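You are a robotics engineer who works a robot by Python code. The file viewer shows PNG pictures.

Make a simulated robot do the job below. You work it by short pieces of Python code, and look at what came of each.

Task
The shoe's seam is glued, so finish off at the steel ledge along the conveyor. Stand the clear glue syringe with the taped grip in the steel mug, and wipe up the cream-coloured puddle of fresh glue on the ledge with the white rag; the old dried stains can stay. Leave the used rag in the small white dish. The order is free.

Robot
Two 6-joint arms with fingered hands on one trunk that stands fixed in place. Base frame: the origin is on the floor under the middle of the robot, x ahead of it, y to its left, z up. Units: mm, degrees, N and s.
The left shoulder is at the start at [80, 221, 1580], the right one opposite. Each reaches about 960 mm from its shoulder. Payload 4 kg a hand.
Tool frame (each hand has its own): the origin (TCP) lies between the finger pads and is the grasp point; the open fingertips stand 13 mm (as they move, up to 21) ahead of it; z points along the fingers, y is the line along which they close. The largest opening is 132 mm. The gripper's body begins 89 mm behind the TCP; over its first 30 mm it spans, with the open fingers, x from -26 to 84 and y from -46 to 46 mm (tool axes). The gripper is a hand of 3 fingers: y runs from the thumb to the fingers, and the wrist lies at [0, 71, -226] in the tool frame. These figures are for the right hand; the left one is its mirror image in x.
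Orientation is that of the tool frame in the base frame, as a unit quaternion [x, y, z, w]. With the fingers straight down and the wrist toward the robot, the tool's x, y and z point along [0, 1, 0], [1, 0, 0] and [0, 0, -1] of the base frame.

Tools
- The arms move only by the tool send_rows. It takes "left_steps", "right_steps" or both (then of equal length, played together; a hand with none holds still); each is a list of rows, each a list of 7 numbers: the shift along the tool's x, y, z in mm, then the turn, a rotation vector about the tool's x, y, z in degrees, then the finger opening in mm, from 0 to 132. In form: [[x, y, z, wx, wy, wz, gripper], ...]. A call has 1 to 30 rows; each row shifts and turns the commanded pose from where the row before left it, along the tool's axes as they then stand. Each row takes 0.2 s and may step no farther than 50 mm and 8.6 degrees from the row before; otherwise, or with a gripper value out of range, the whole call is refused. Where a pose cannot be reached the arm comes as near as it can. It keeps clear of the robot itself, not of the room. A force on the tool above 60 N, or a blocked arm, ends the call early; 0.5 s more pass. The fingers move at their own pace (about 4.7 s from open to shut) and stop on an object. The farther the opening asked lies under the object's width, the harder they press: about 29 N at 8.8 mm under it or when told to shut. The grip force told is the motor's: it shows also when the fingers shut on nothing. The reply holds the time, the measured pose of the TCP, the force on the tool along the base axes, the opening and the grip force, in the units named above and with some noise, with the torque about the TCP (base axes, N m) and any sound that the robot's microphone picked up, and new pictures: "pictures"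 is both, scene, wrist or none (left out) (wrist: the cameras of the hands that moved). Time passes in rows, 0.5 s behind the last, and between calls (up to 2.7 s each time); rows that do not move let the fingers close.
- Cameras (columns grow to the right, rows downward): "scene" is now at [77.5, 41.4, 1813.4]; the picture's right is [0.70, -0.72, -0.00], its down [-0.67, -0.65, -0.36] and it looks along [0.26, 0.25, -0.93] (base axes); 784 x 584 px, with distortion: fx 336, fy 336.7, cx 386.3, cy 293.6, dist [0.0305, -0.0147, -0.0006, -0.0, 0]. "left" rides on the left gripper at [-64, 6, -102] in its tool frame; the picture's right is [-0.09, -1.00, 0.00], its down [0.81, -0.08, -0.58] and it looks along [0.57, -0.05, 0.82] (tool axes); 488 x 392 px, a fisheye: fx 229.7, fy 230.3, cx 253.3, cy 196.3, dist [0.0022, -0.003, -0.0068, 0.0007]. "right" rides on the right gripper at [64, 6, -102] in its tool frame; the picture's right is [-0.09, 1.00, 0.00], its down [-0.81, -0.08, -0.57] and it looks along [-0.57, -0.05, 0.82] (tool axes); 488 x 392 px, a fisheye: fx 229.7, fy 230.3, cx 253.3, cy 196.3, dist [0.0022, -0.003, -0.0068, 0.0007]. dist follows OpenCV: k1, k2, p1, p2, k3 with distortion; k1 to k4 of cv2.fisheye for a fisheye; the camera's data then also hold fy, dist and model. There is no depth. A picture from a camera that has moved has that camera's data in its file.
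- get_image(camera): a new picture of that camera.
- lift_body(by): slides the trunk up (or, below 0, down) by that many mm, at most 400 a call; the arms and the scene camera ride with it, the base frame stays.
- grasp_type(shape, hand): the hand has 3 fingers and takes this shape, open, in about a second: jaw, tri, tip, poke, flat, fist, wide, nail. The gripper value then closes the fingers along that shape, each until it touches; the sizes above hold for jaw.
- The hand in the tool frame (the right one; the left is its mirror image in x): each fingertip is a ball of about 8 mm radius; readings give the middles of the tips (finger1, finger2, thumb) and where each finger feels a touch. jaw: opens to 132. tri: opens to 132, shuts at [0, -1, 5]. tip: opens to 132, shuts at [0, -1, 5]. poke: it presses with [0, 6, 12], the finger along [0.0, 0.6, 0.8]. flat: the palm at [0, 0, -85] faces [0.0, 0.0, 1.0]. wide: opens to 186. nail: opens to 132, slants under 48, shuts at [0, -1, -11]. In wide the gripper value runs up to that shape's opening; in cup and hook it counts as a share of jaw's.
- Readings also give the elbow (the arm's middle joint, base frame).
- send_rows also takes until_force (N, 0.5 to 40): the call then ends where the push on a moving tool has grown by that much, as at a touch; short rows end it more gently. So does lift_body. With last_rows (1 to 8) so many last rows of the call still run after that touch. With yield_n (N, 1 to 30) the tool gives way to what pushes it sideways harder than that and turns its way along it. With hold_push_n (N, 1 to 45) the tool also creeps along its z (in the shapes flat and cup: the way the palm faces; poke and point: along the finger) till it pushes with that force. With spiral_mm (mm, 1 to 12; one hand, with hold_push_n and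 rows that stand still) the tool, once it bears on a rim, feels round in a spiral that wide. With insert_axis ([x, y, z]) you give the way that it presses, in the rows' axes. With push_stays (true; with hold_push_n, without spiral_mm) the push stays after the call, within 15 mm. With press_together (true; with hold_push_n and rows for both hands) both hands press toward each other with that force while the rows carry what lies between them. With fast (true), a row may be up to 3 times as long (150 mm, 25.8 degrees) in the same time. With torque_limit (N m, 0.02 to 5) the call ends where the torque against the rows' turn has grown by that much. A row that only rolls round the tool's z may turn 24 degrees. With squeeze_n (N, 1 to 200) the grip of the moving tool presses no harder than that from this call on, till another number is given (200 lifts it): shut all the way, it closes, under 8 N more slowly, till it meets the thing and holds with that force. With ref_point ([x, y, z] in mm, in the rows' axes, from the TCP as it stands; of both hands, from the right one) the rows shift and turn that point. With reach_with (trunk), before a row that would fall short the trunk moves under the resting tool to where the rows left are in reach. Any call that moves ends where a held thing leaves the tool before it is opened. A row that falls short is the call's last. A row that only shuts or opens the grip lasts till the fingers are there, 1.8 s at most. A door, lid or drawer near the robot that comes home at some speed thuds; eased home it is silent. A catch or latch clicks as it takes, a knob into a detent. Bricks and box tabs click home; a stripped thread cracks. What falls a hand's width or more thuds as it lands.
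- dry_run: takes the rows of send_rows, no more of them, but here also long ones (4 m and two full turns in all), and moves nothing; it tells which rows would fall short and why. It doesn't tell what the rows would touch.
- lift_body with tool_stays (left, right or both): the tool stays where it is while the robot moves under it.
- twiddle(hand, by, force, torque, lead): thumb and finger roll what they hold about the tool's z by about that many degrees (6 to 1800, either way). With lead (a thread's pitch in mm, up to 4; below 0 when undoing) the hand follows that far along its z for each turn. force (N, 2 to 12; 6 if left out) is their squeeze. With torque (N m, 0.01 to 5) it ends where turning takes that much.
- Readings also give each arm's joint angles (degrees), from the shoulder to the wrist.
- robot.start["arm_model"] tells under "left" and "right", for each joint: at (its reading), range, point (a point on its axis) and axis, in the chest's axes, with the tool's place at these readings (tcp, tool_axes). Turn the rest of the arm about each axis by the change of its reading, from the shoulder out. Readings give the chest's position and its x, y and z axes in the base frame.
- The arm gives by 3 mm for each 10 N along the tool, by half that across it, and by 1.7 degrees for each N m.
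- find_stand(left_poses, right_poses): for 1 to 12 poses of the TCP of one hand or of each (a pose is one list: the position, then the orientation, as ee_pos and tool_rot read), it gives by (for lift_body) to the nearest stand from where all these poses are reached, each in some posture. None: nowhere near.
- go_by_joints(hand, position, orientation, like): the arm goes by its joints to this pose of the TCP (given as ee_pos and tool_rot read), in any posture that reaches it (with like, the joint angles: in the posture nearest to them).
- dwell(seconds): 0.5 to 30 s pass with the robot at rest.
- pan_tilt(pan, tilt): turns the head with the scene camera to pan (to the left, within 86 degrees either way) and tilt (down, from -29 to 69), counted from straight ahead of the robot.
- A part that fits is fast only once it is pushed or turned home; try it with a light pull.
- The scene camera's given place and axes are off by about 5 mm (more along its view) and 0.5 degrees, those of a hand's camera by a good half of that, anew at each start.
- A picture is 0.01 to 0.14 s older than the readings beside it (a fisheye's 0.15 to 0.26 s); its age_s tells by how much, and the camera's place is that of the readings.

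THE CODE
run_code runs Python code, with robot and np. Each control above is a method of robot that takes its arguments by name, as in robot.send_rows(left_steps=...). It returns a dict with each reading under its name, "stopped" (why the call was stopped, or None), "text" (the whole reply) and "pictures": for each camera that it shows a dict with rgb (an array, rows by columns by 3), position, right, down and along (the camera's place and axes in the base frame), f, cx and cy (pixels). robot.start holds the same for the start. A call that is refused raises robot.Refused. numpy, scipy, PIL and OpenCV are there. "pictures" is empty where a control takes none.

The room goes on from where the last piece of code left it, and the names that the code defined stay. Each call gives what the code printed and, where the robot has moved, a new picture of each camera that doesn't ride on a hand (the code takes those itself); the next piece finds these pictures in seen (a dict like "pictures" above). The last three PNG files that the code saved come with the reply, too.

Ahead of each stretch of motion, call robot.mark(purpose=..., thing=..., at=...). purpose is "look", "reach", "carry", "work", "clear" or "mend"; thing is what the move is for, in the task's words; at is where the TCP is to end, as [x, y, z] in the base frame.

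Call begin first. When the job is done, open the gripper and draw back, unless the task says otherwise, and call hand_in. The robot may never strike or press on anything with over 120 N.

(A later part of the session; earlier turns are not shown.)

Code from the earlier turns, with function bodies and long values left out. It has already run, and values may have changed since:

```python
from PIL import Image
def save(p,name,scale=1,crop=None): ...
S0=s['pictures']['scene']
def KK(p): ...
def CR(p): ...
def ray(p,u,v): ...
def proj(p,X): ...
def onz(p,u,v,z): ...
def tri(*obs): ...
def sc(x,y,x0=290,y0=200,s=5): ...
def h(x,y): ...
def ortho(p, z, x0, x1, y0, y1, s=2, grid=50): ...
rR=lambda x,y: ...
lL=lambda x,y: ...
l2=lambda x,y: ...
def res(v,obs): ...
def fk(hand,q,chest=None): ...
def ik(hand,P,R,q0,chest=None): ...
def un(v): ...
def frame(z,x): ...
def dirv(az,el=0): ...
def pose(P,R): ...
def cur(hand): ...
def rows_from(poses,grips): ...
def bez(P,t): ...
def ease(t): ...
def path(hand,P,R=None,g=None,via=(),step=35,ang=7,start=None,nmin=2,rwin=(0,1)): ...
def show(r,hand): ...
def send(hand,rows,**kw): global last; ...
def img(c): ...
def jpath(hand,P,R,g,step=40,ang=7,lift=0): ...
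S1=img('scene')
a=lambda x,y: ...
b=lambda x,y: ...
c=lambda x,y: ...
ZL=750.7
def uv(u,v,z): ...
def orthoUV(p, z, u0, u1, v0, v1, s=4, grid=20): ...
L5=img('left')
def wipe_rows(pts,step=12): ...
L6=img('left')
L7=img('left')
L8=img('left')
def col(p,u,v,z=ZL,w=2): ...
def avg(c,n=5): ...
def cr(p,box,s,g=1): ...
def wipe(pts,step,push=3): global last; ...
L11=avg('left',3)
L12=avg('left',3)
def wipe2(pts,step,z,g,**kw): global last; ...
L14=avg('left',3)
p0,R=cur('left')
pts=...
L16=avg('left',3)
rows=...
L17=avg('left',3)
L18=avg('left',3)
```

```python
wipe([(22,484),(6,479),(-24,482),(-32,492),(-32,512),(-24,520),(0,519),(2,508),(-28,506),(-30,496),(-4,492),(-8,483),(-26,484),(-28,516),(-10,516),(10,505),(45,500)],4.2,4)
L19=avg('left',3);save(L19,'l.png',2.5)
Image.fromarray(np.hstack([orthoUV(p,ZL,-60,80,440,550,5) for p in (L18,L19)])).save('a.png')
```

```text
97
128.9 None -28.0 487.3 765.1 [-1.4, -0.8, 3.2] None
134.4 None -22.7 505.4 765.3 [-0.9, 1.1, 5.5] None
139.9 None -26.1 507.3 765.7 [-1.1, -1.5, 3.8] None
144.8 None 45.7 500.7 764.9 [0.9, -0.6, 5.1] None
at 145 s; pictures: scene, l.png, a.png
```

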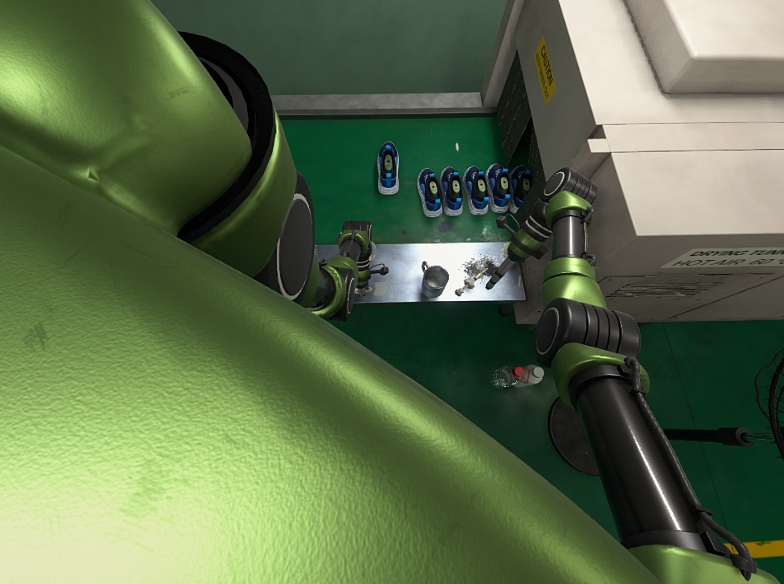

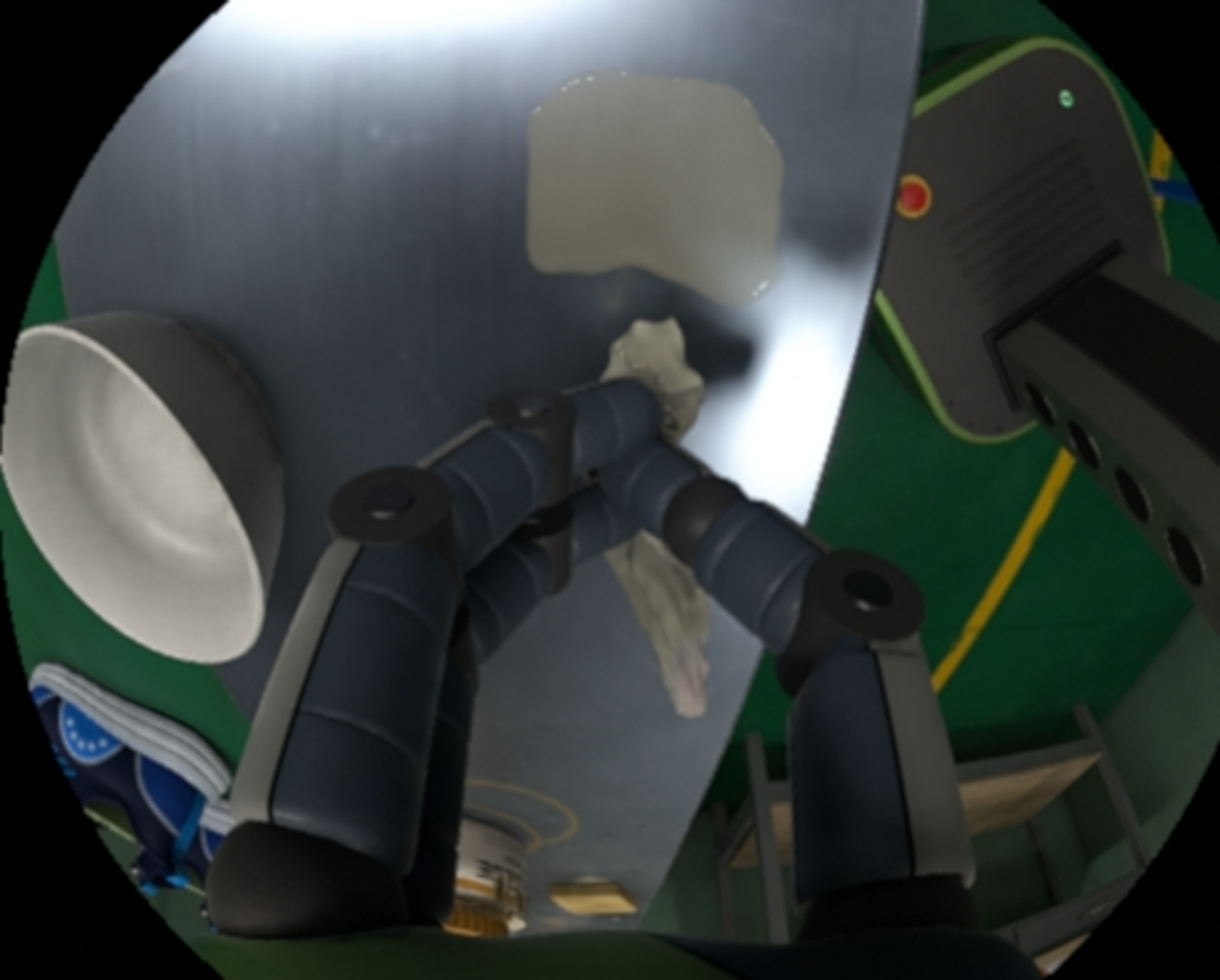

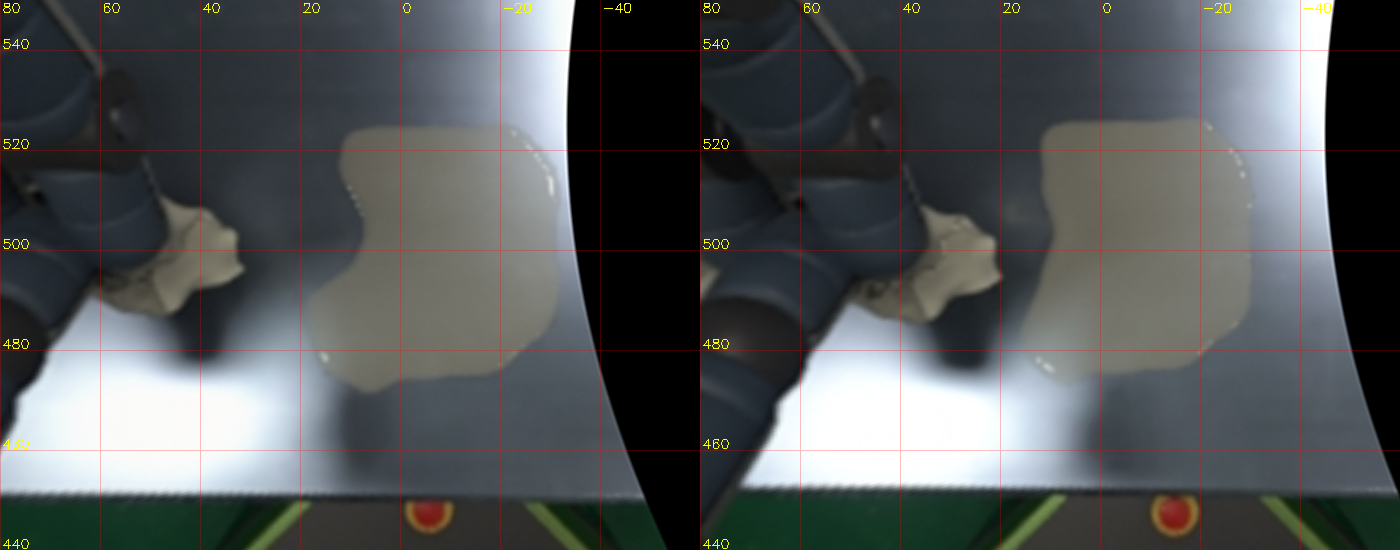

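```python
lin=lambda c:(np.array(c)/255.)**2.2
np.set_printoptions(precision=3,suppress=True)
for n,p in (('5',L5),('6',L6),('7',L7),('8',L8),('11',L11),('12',L12),('14',L14),('18',L18),('19',L19)):
    ref=lin(p['rgb'][270:300,145:165].reshape(-1,3).mean(0))
    c1=lin(col(p,-3,512,w=4));c0=lin(col(p,-3,535,w=4))
    # unmix: c1 = a*glue + b*ledge
    G=np.array([1,.88,.55]);ab=np.linalg.lstsq(np.c_[G,c0/c0[0]],c1,rcond=None)[0]
    print(n,c1,c0,ref,ab,'rag',p['rgb'][137:145,255:265].reshape(-1,3).mean(0))
np.set_printoptions(precision=1,suppress=True)
Image.fromarray(np.hstack([cr(p,(225,115,300,300),5,1.8) for p in (L16,L17,L18,L19)])).save('a.png')
S19=avg('scene');save(S19,'s.png',10,(330,250,460,320))
```

```text
5 [0.282 0.255 0.178] [0.066 0.079 0.1  ] [0.003 0.005 0.007] [0.258 0.023] rag [98.9   97.775 93.3  ]
6 [0.262 0.235 0.159] [0.045 0.055 0.07 ] [0.003 0.005 0.007] [0.246 0.016] rag [125.463 120.312 106.638]
7 [0.196 0.179 0.128] [0.039 0.048 0.061] [0.004 0.006 0.008] [0.175 0.021] rag [121.4   117.412 106.075]
8 [0.18  0.163 0.114] [0.029 0.035 0.045] [0.003 0.004 0.006] [0.165 0.014] rag [108.088 103.2    87.825]
11 [0.175 0.168 0.13 ] [0.068 0.081 0.103] [0.003 0.005 0.007] [0.14  0.036] rag [100.938  97.925  88.787]
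12 [0.166 0.16  0.126] [0.067 0.079 0.101] [0.003 0.005 0.007] [0.131 0.036] rag [72.6   72.475 66.162]
14 [0.185 0.177 0.135] [0.064 0.077 0.097] [0.004 0.006 0.007] [0.152 0.034] rag [67.45 65.1  58.5 ]
18 [0.157 0.155 0.128] [0.083 0.097 0.124] [0.003 0.006 0.007] [0.116 0.043] rag [113.412 110.125  95.412]
19 [0.153 0.145 0.114] [0.05  0.06  0.077] [0.004 0.006 0.008] [0.123 0.03 ] rag [118.6 115.2  99.7]
at 145 s; pictures: a.png, s.png
```

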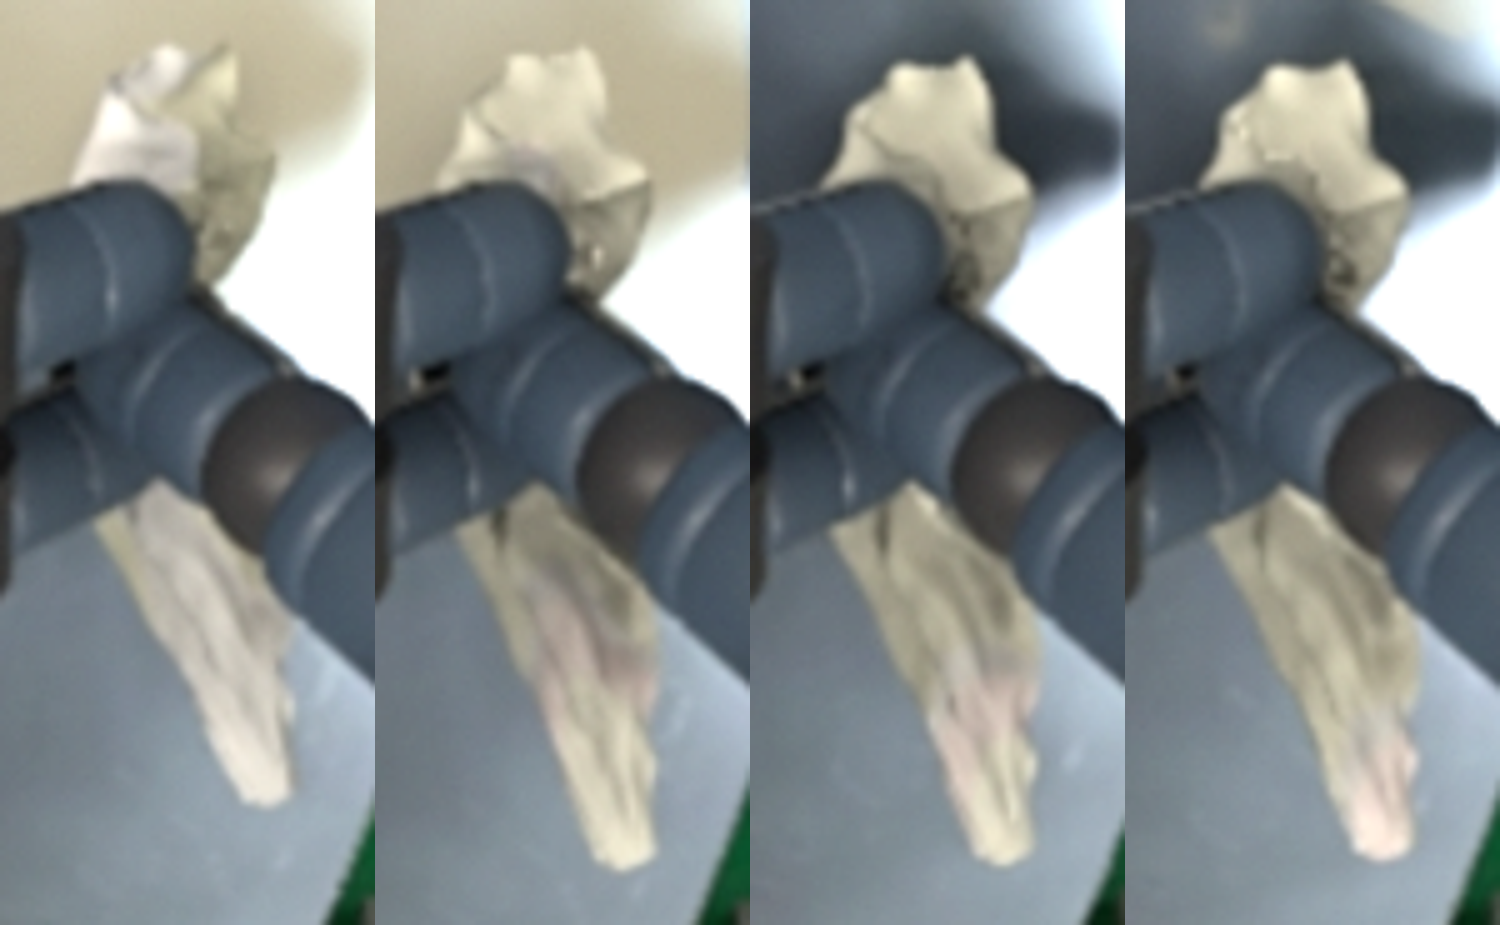

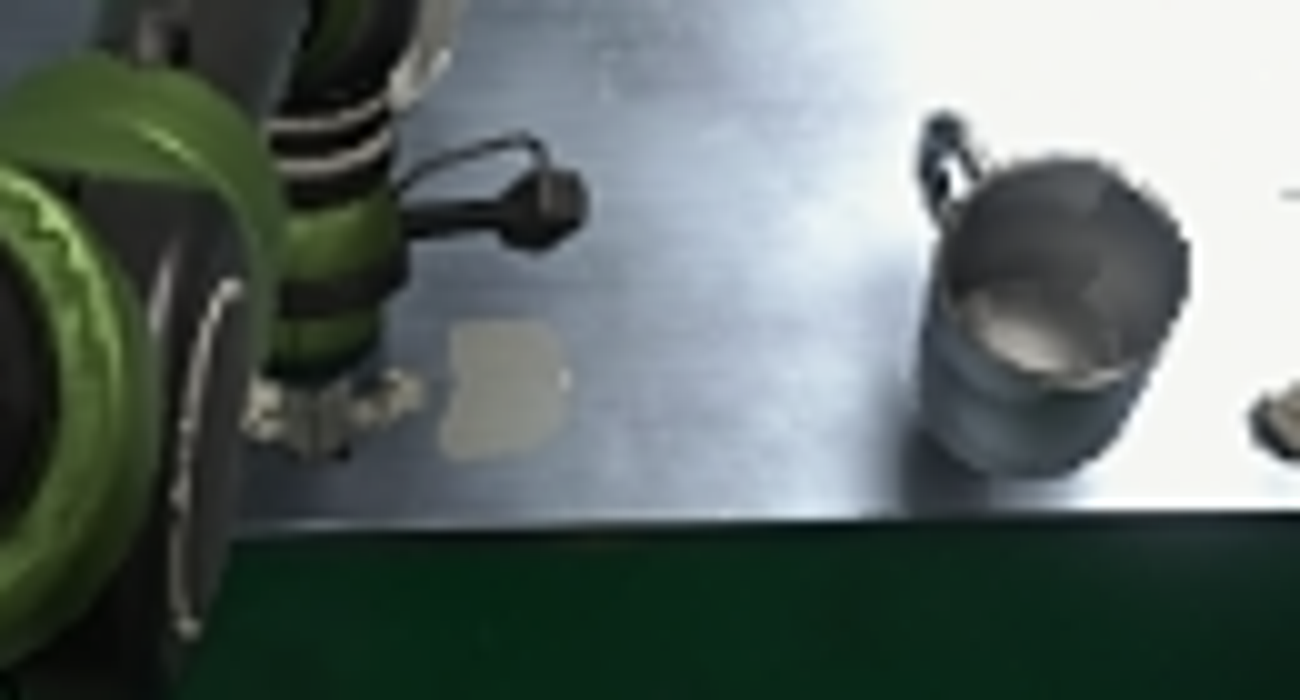

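```python
wipe([(-14,502)],8,2)
robot.mark(purpose='work',thing='puddle of fresh glue',at=list(map(float,uv(-14,502,772))))
r=send('left',[[0,0,-4,0,0,0,0]]*2)
L20=avg('left',3)
r=robot.dwell(seconds=8);last=r
L21=avg('left',3)
Image.fromarray(np.hstack([cr(p,(180,100,330,300),4,1.7) for p in (L20,L21)])).save('a.png')
S21=avg('scene');save(S21,'s.png',10,(330,250,460,320))
```

```text
8
146.9 None -13.0 500.2 765.0 [-1.0, 1.4, 3.9] None
t 147.7 stopped None
  ee_pos [364.3, 342.7, 772.6]
  tool_rot [0.385, 0.923, 0.001, 0.001]
  ft_force [0.1, -1.1, 0.2]
  ft_torque [0.02, -0.02, -0.03]
  grip_width 0.0
  grip_force 9.4
  fingertips [[-11.8, 1.8, 6.4], [12.2, 2.8, 6.3], [0.1, -2.8, 3.8]]
  joint angles [27.3, 10.5, 0.0, 46.6, 11.1, -95.5, 14.6]
  chest [4.1, 1.7, 1580.0]
  + left joints allow a turn about the tool's z of [190.0, -140.0]
at 156 s; pictures: scene, a.png, s.png
```

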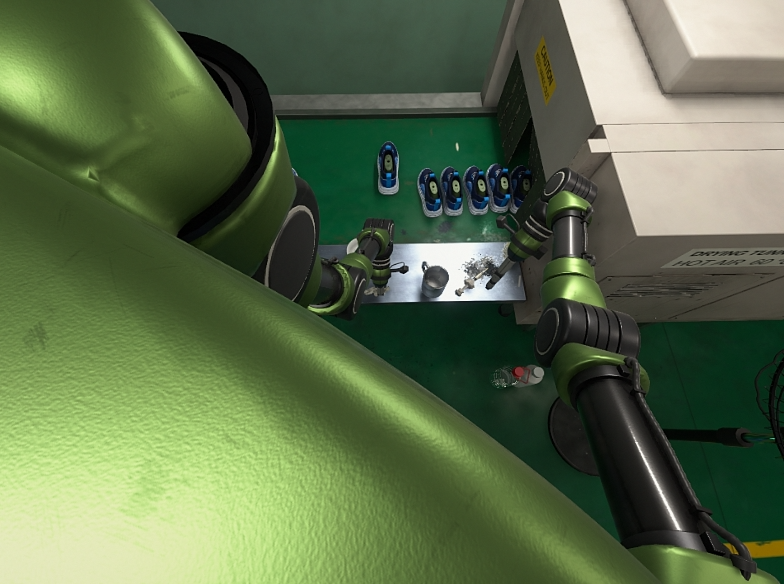

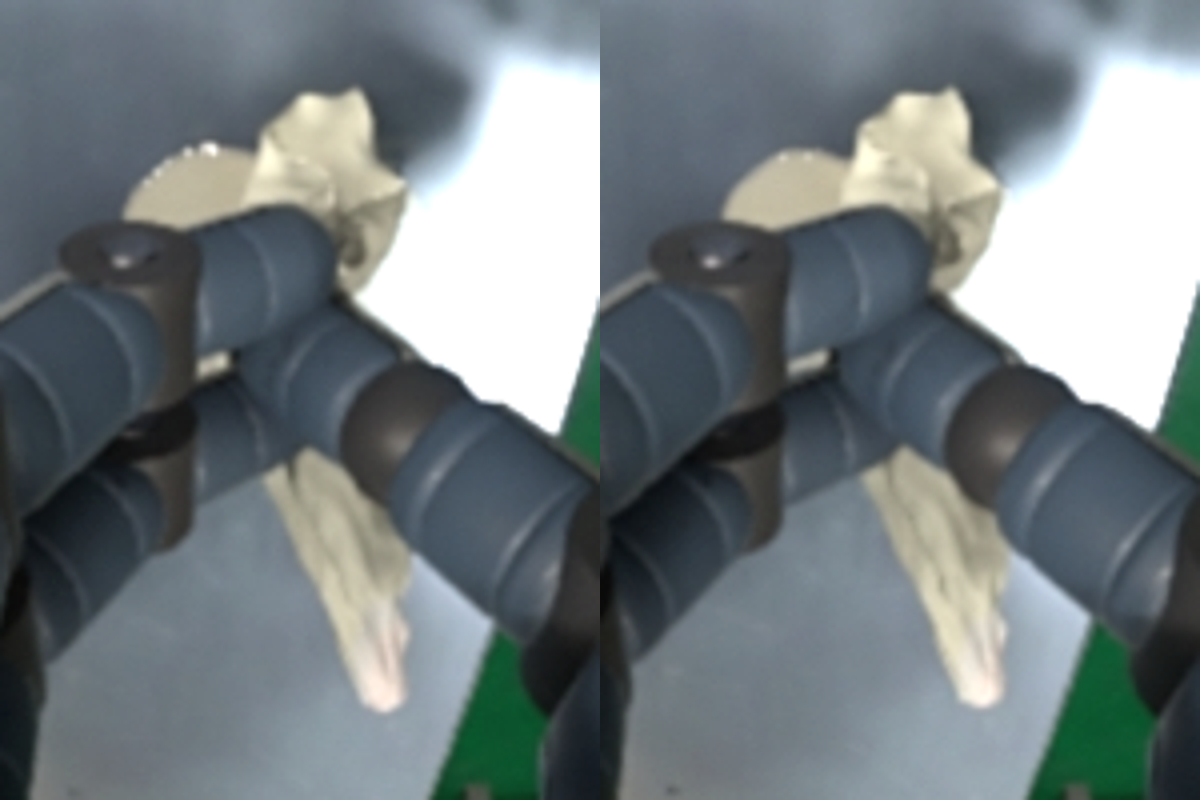

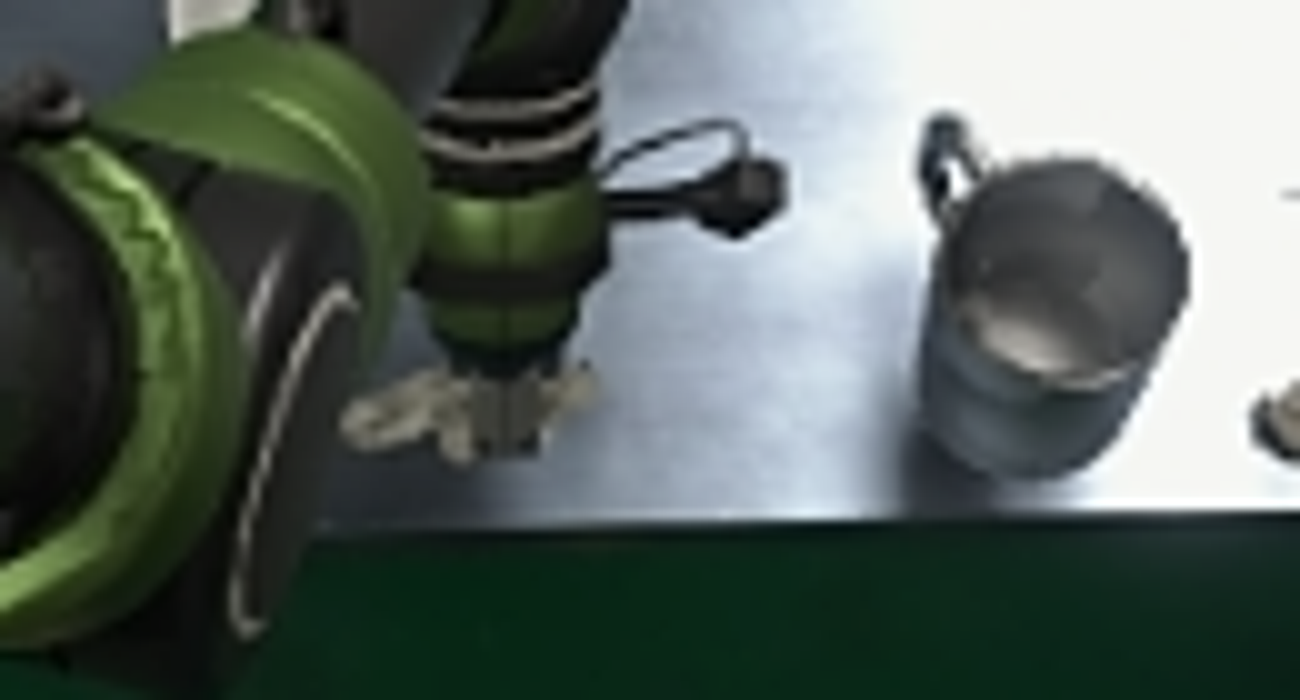

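```python
r=robot.dwell(seconds=25);last=r
L22=avg('left',3)
Image.fromarray(np.hstack([cr(p,(190,110,310,290),4,1.7) for p in (L20,L21,L22)])).save('a.png')
S22=avg('scene');save(S22,'s.png',10,(330,250,460,320))
for p in (L20,L21,L22): print(p['rgb'][143:151,222:238].reshape(-1,3).mean(0),p['rgb'][110:125,200:225].reshape(-1,3).mean(0),p['rgb'][128:138,255:268].reshape(-1,3).mean(0))
```

```text
[111.6 107.6  93.3] [58.3 64.3 71. ] [129.1 125.7 108.9]
[115.1 110.7  96.2] [61.  67.3 74.4] [131.1 127.4 110.7]
[106.4 102.8  90.5] [59.9 66.  73.1] [129.2 125.9 109.3]
at 183 s; pictures: scene, a.png, s.png
```

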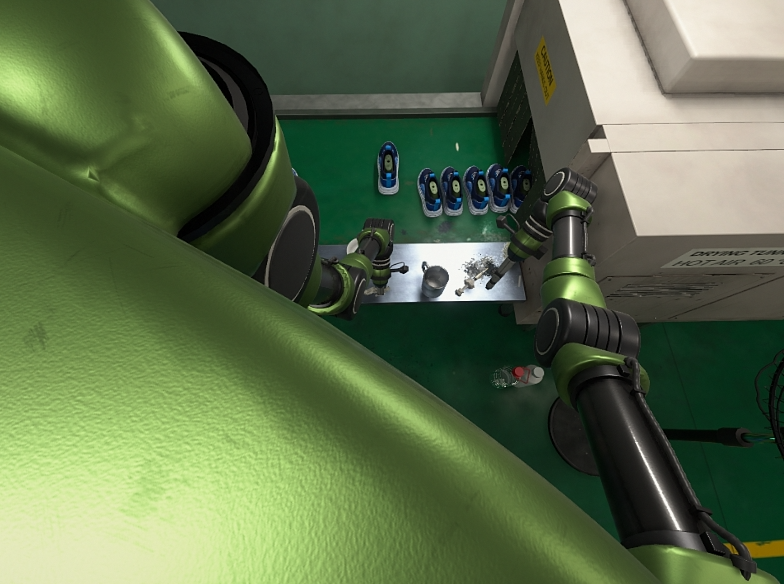

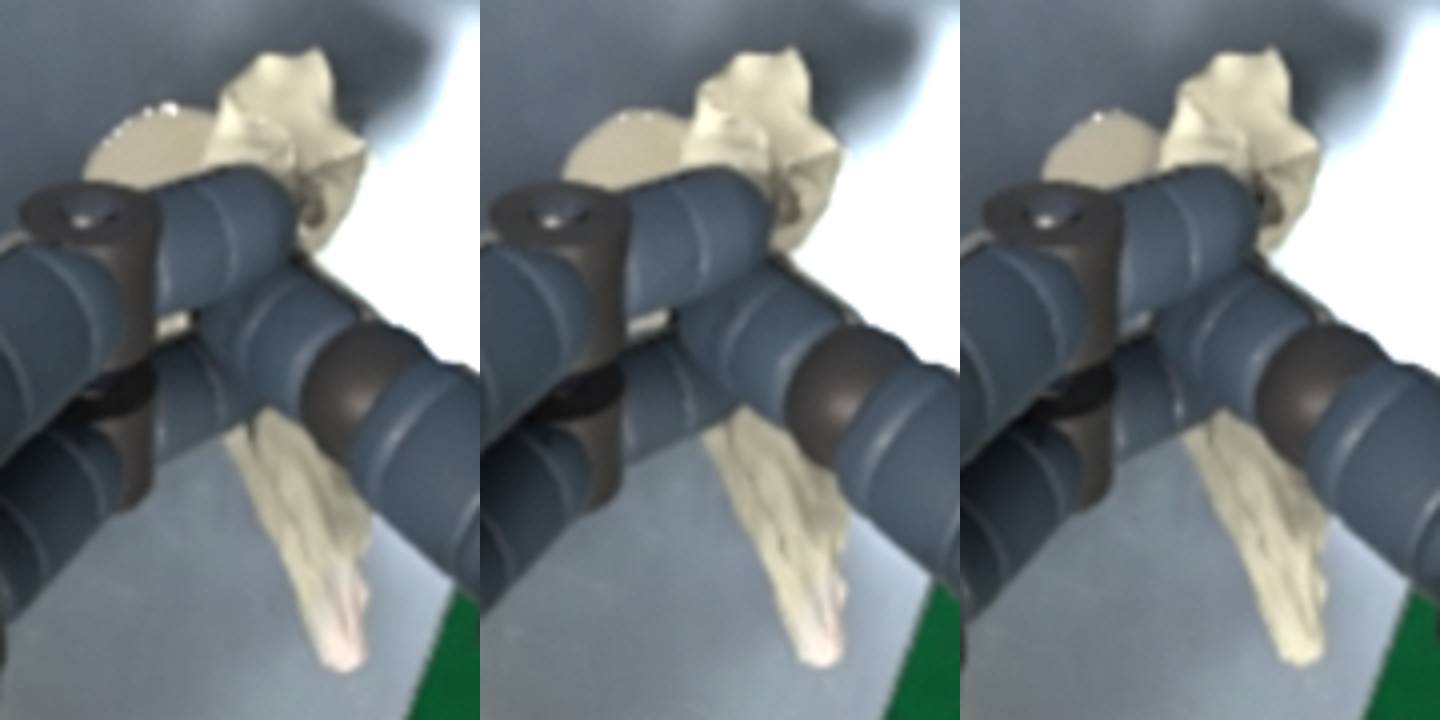

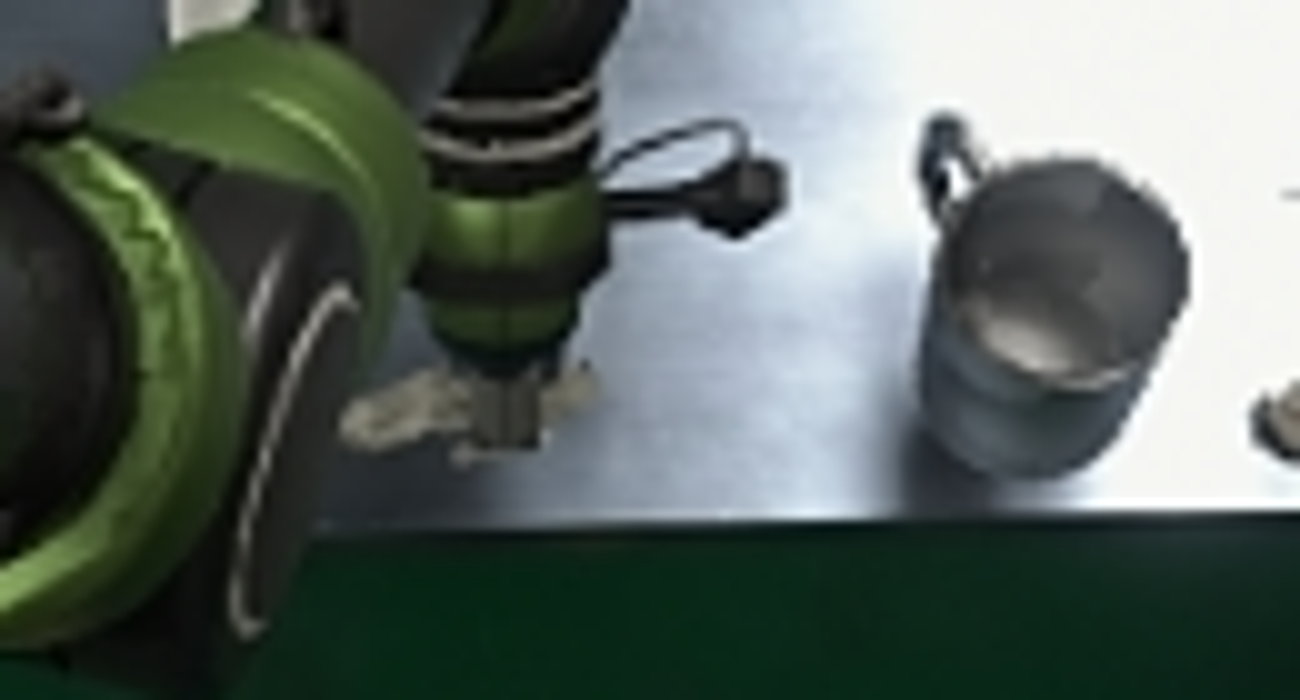

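```python
robot.mark(purpose='work',thing='puddle of fresh glue',at=list(map(float,uv(-14,519,767))))
rows=[[0,0,4,0,0,0,0],[0,0,2,0,0,0,0],[0,0,0,0,0,0,0]]+wipe_rows([(-14,519)],4)
r=send('left',rows,hold_push_n=1)
L23=avg('left',3)
r=robot.dwell(seconds=15);last=r;show(r,'left')
L24=avg('left',3)
Image.fromarray(np.hstack([cr(p,(190,100,340,290),4,1.4) for p in (L23,L24)])).save('a.png')
S24=avg('scene');save(S24,'s.png',10,(330,250,460,320))
```

```text
t 185.5 stopped None
  ee_pos [376.3, 357.4, 766.0]
  tool_rot [0.385, 0.923, 0.001, 0.001]
  ft_force [-0.2, -0.2, 1.0]
  ft_torque [-0.03, 0.0, 0.01]
  grip_width 0.0
  grip_force 10.0
  fingertips [[-11.5, 2.0, 5.9], [12.2, 1.6, 6.5], [-0.4, -2.7, 4.2]]
  joint angles [28.4, 16.2, 0.0, 36.6, 10.4, -91.4, 12.9]
  chest [4.2, 1.7, 1580.0]
  + left joints allow a turn about the tool's z of [180.0, -140.0]
t 200.5 stopped None
  ee_pos [376.5, 357.4, 766.0]
  tool_rot [0.385, 0.923, 0.001, 0.001]
  ft_force [-0.5, -0.1, 1.1]
  ft_torque [0.04, 0.0, 0.02]
  grip_width 0.0
  grip_force 9.9
  fingertips [[-11.5, 2.0, 5.9], [12.2, 1.6, 6.5], [-0.4, -2.7, 4.2]]
  joint angles [28.3, 16.2, 0.0, 36.5, 10.4, -91.3, 12.9]
  chest [4.3, 1.8, 1580.0]
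  + left_mean force [-0.38, -0.23, 1.25]
  + right_mean force [-0.02, 0.02, -0.02]
at 201 s; pictures: scene, a.png, s.png
```

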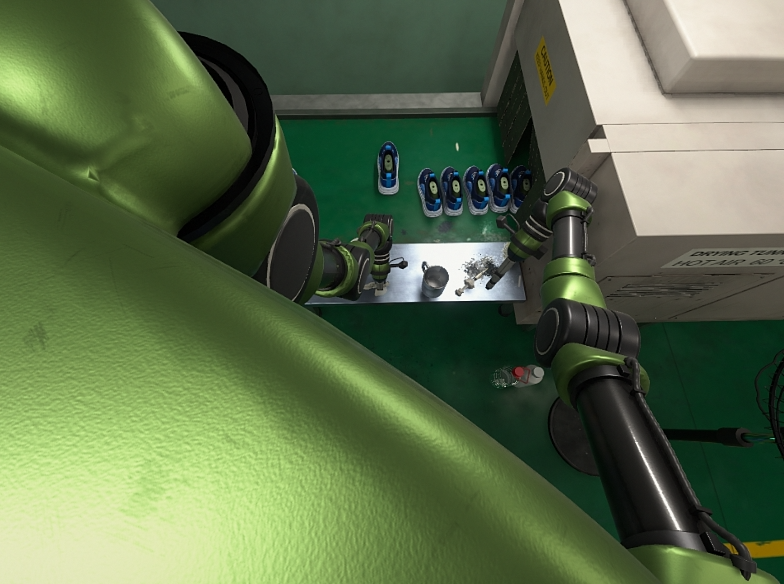

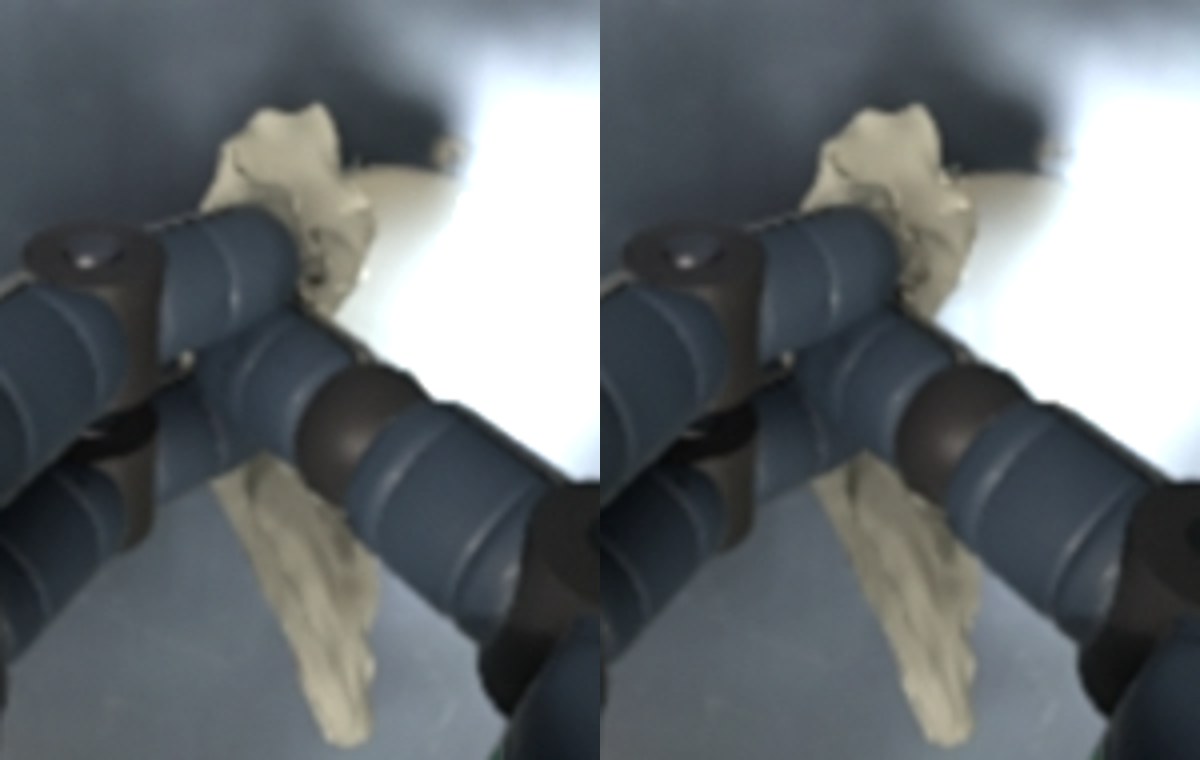

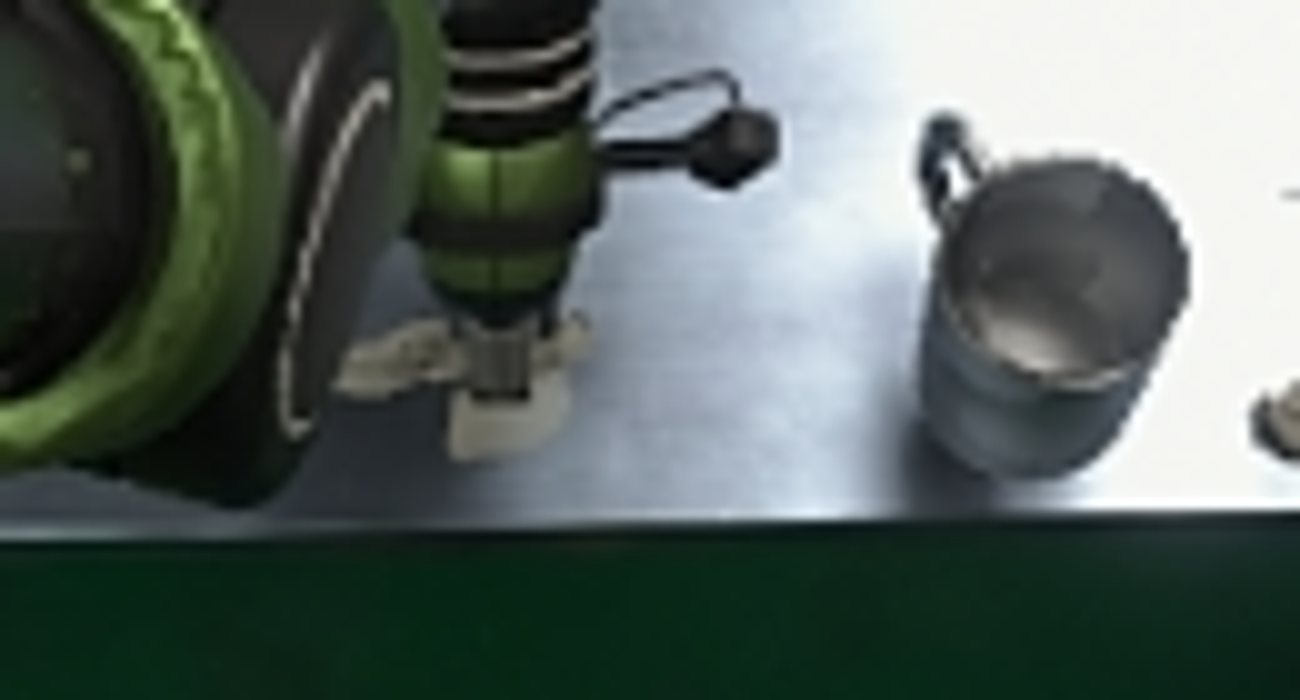

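```python
for n,p in (('0',S0),('1',S1),('19',S19),('21',S21),('22',S22),('24',S24)):
    print(n,p['rgb'][292:295,377:383].reshape(-1,3).mean(0),p['rgb'][298:300,377:383].reshape(-1,3).mean(0),p['rgb'][292:295,392:398].reshape(-1,3).mean(0))
Image.fromarray(np.vstack([np.hstack([cr(p,(358,272,398,304),12,1.2) for p in row]) for row in ((S1,S19,S21),(S22,S24,S24))])).save('a.png')
Image.fromarray(np.hstack([cr(p,(250,100,350,210),7,1.0) for p in (L22,L24)])).save('b.png')
```

```text
0 [133.4 134.  124.2] [ 91.2 101.  111.2] [114.4 125.4 138.1]
1 [137.7 139.3 130.3] [104.7 115.4 126.4] [144.1 155.7 169.9]
19 [129.9 133.6 127.9] [104.  114.5 125.9] [144.6 155.3 170.1]
21 [53.3 55.  49.9] [72.6 80.5 88.2] [139.9 150.6 164.5]
22 [49.9 51.9 47.7] [73.2 81.2 88.8] [139.4 150.4 164.3]
24 [114.6 115.8 107.7] [ 87.8  97.2 106.2] [142.9 153.8 168.4]
at 201 s; pictures: a.png, b.png
```

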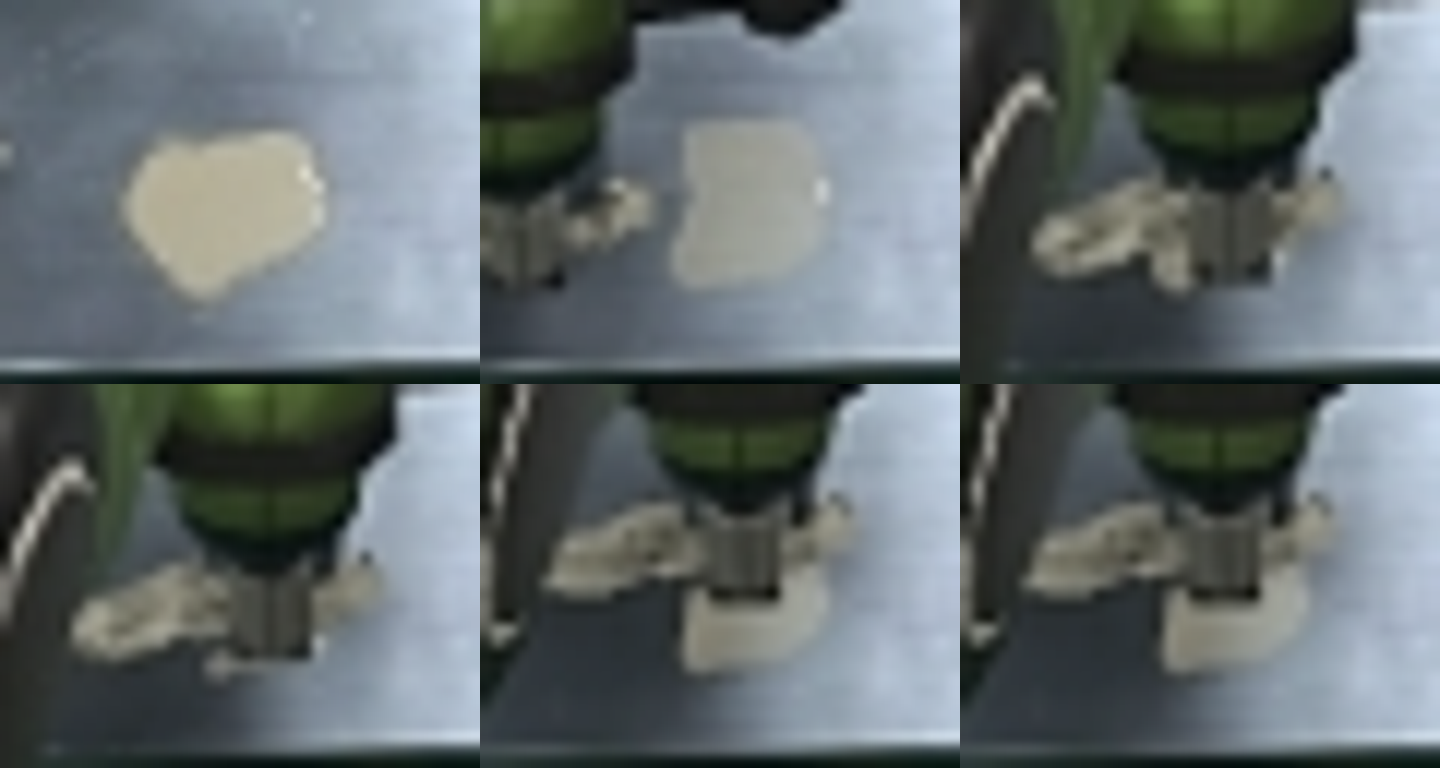

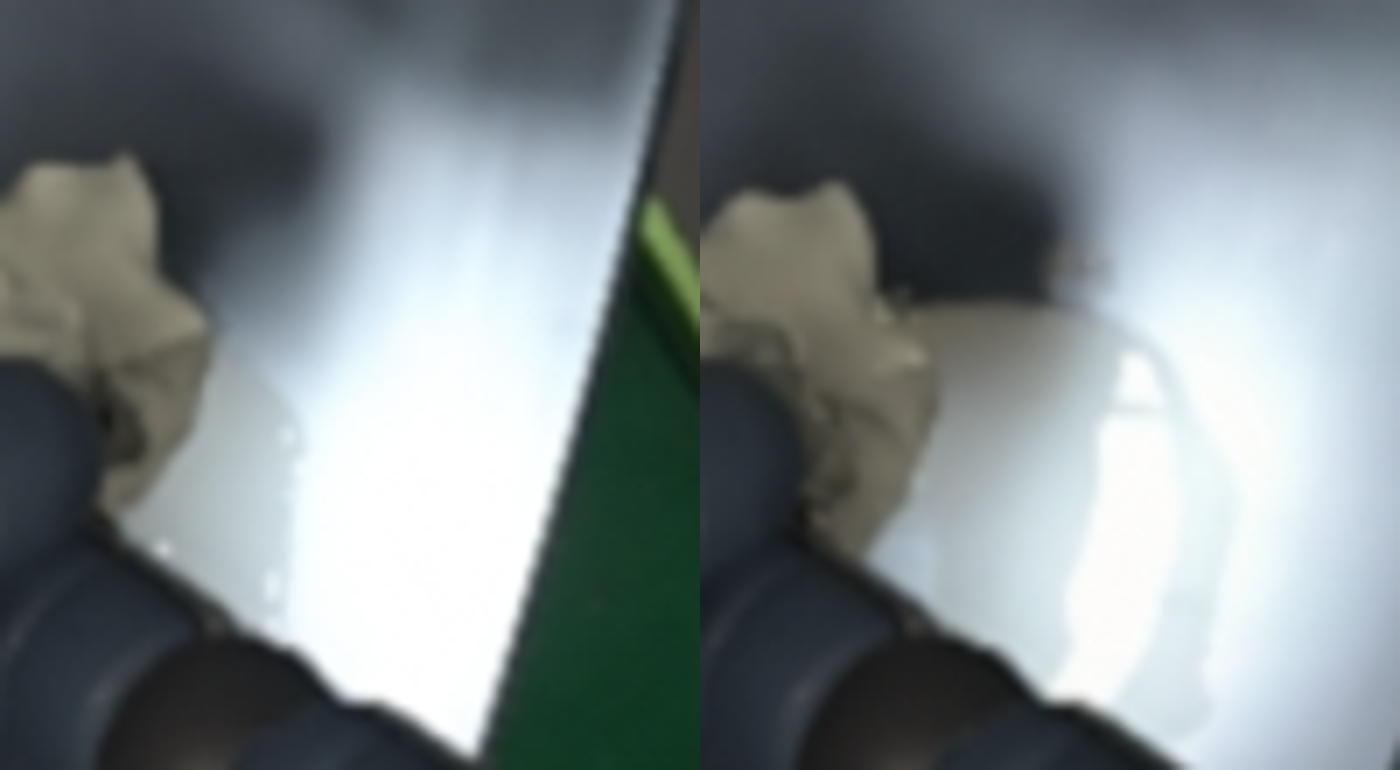

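```python
import time;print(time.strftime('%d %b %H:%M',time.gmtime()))
robot.mark(purpose='work',thing='puddle of fresh glue',at=list(map(float,uv(-14,491,780))))
r=send('left',wipe_rows([(-14,491)],4),hold_push_n=1)
r=send('left',[[0,0,-6,0,0,0,0],[0,0,-6,0,0,0,30],[0,0,-3,0,0,0,64],[0,0,0,0,0,0,64]])
r=robot.dwell(seconds=1);last=r
L25=avg('left',3)
r=robot.dwell(seconds=15);last=r
L26=avg('left',3)
r=robot.dwell(seconds=15);last=r
L27=avg('left',3)
Image.fromarray(np.hstack([cr(p,(190,100,320,290),4,1.2) for p in (L25,L26,L27)])).save('a.png')
S27=avg('scene');save(S27,'s.png',10,(330,250,460,320))
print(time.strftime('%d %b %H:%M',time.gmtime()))
```

```text
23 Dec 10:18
t 202.4 stopped None
  ee_pos [357.6, 337.7, 765.3]
  tool_rot [0.385, 0.923, 0.001, 0.001]
  ft_force [-0.8, -0.1, 1.3]
  ft_torque [0.01, -0.02, 0.02]
  grip_width 0.0
  grip_force 10.0
  fingertips [[-11.5, 2.0, 5.9], [12.2, 1.6, 6.5], [-0.4, -2.7, 4.2]]
  joint angles [27.0, 10.0, 0.0, 45.7, 11.3, -94.0, 14.6]
  chest [4.1, 1.7, 1580.0]
  + left joints allow a turn about the tool's z of [190.0, -140.0]
t 203.7 stopped None
  ee_pos [356.3, 338.9, 780.6]
  tool_rot [0.385, 0.923, 0.001, 0.001]
  ft_force [0.5, 0.1, 0.0]
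  ft_torque [-0.02, -0.01, -0.04]
  grip_width 63.3
  grip_force 0.0
  fingertips [[-12.0, 39.5, 5.4], [11.4, 39.3, 4.9], [-0.2, -41.4, 4.0]]
  joint angles [27.2, 7.7, 0.0, 51.9, 11.3, -97.9, 15.2]
  chest [4.2, 1.8, 1580.0]
  + left joints allow a turn about the tool's z of [190.0, -140.0]
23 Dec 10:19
at 235 s; pictures: scene, a.png, s.png
```

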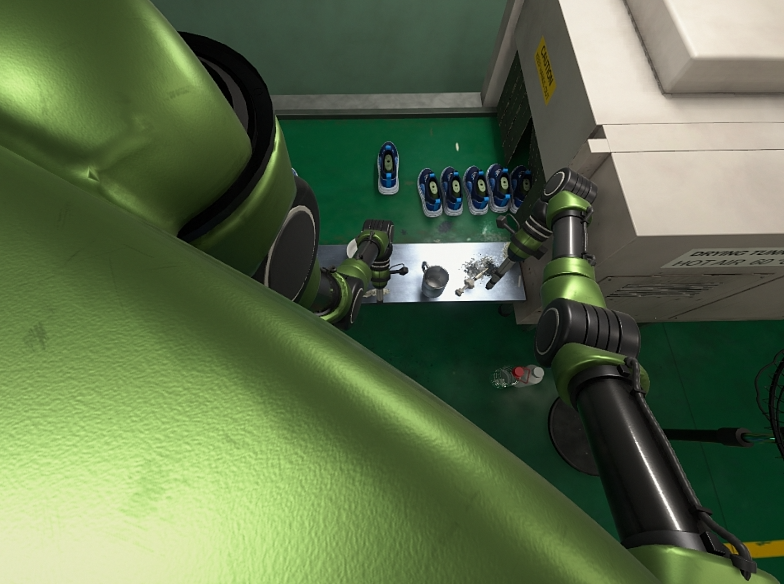

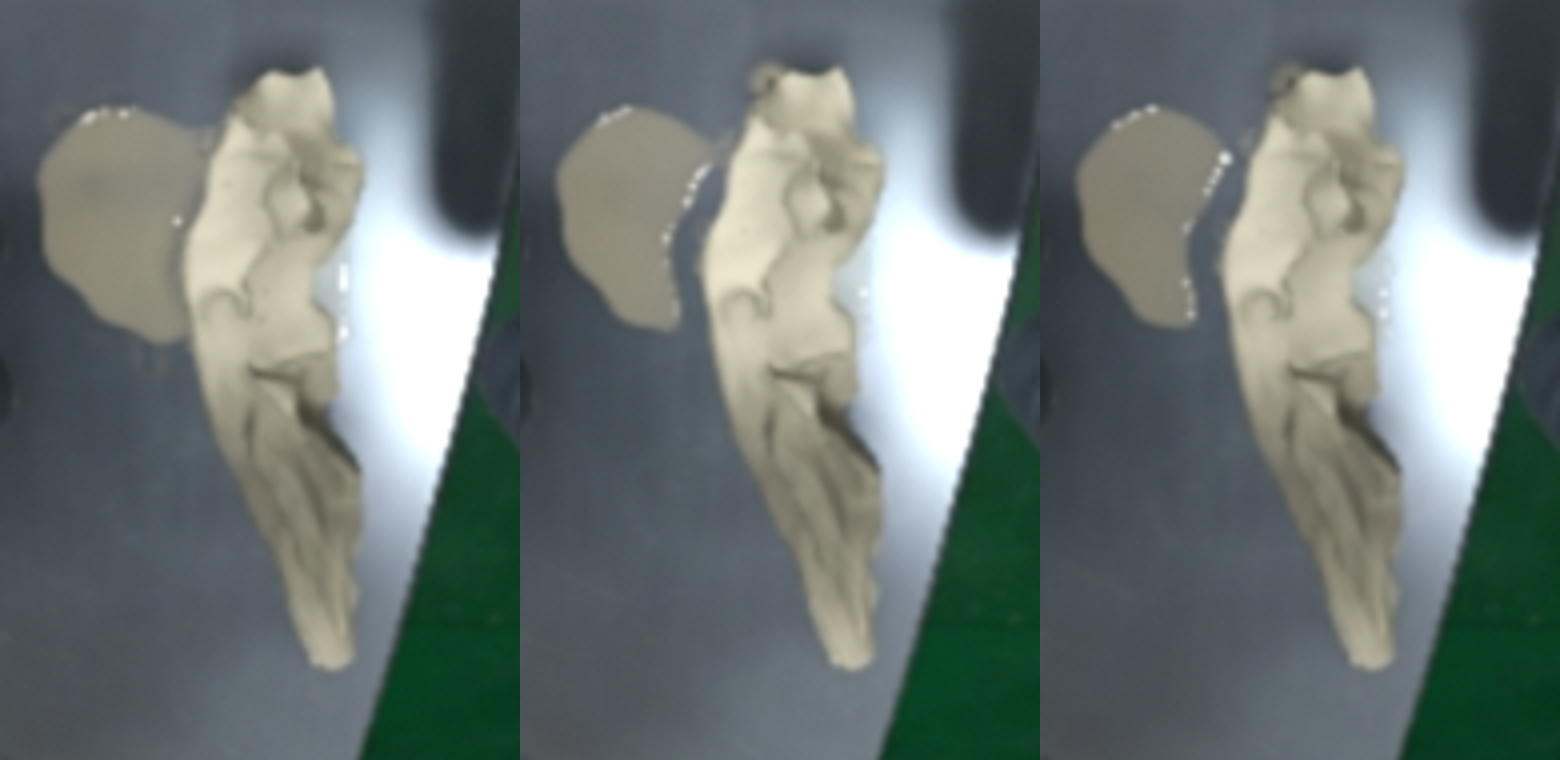

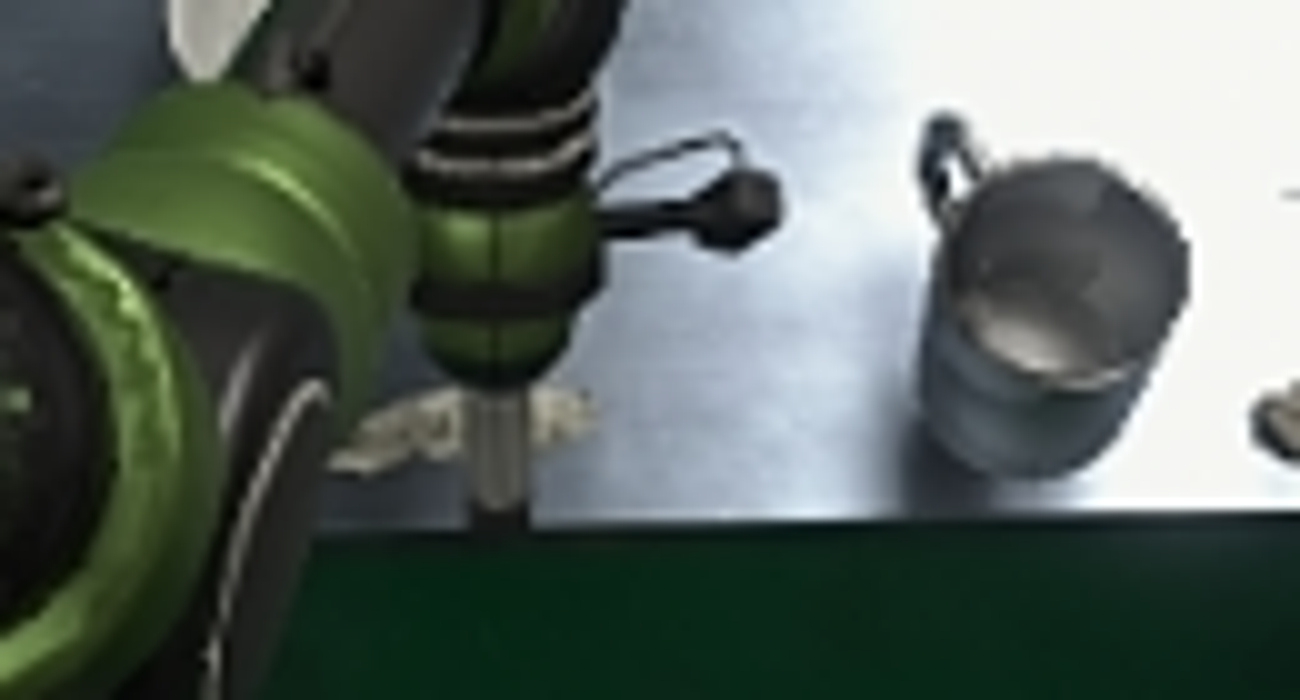

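```python
Image.fromarray(np.hstack([orthoUV(L27,z,-60,90,440,550,5) for z in (ZL,757)])).save('a.png')
```

```text
at 235 s; pictures: a.png
```

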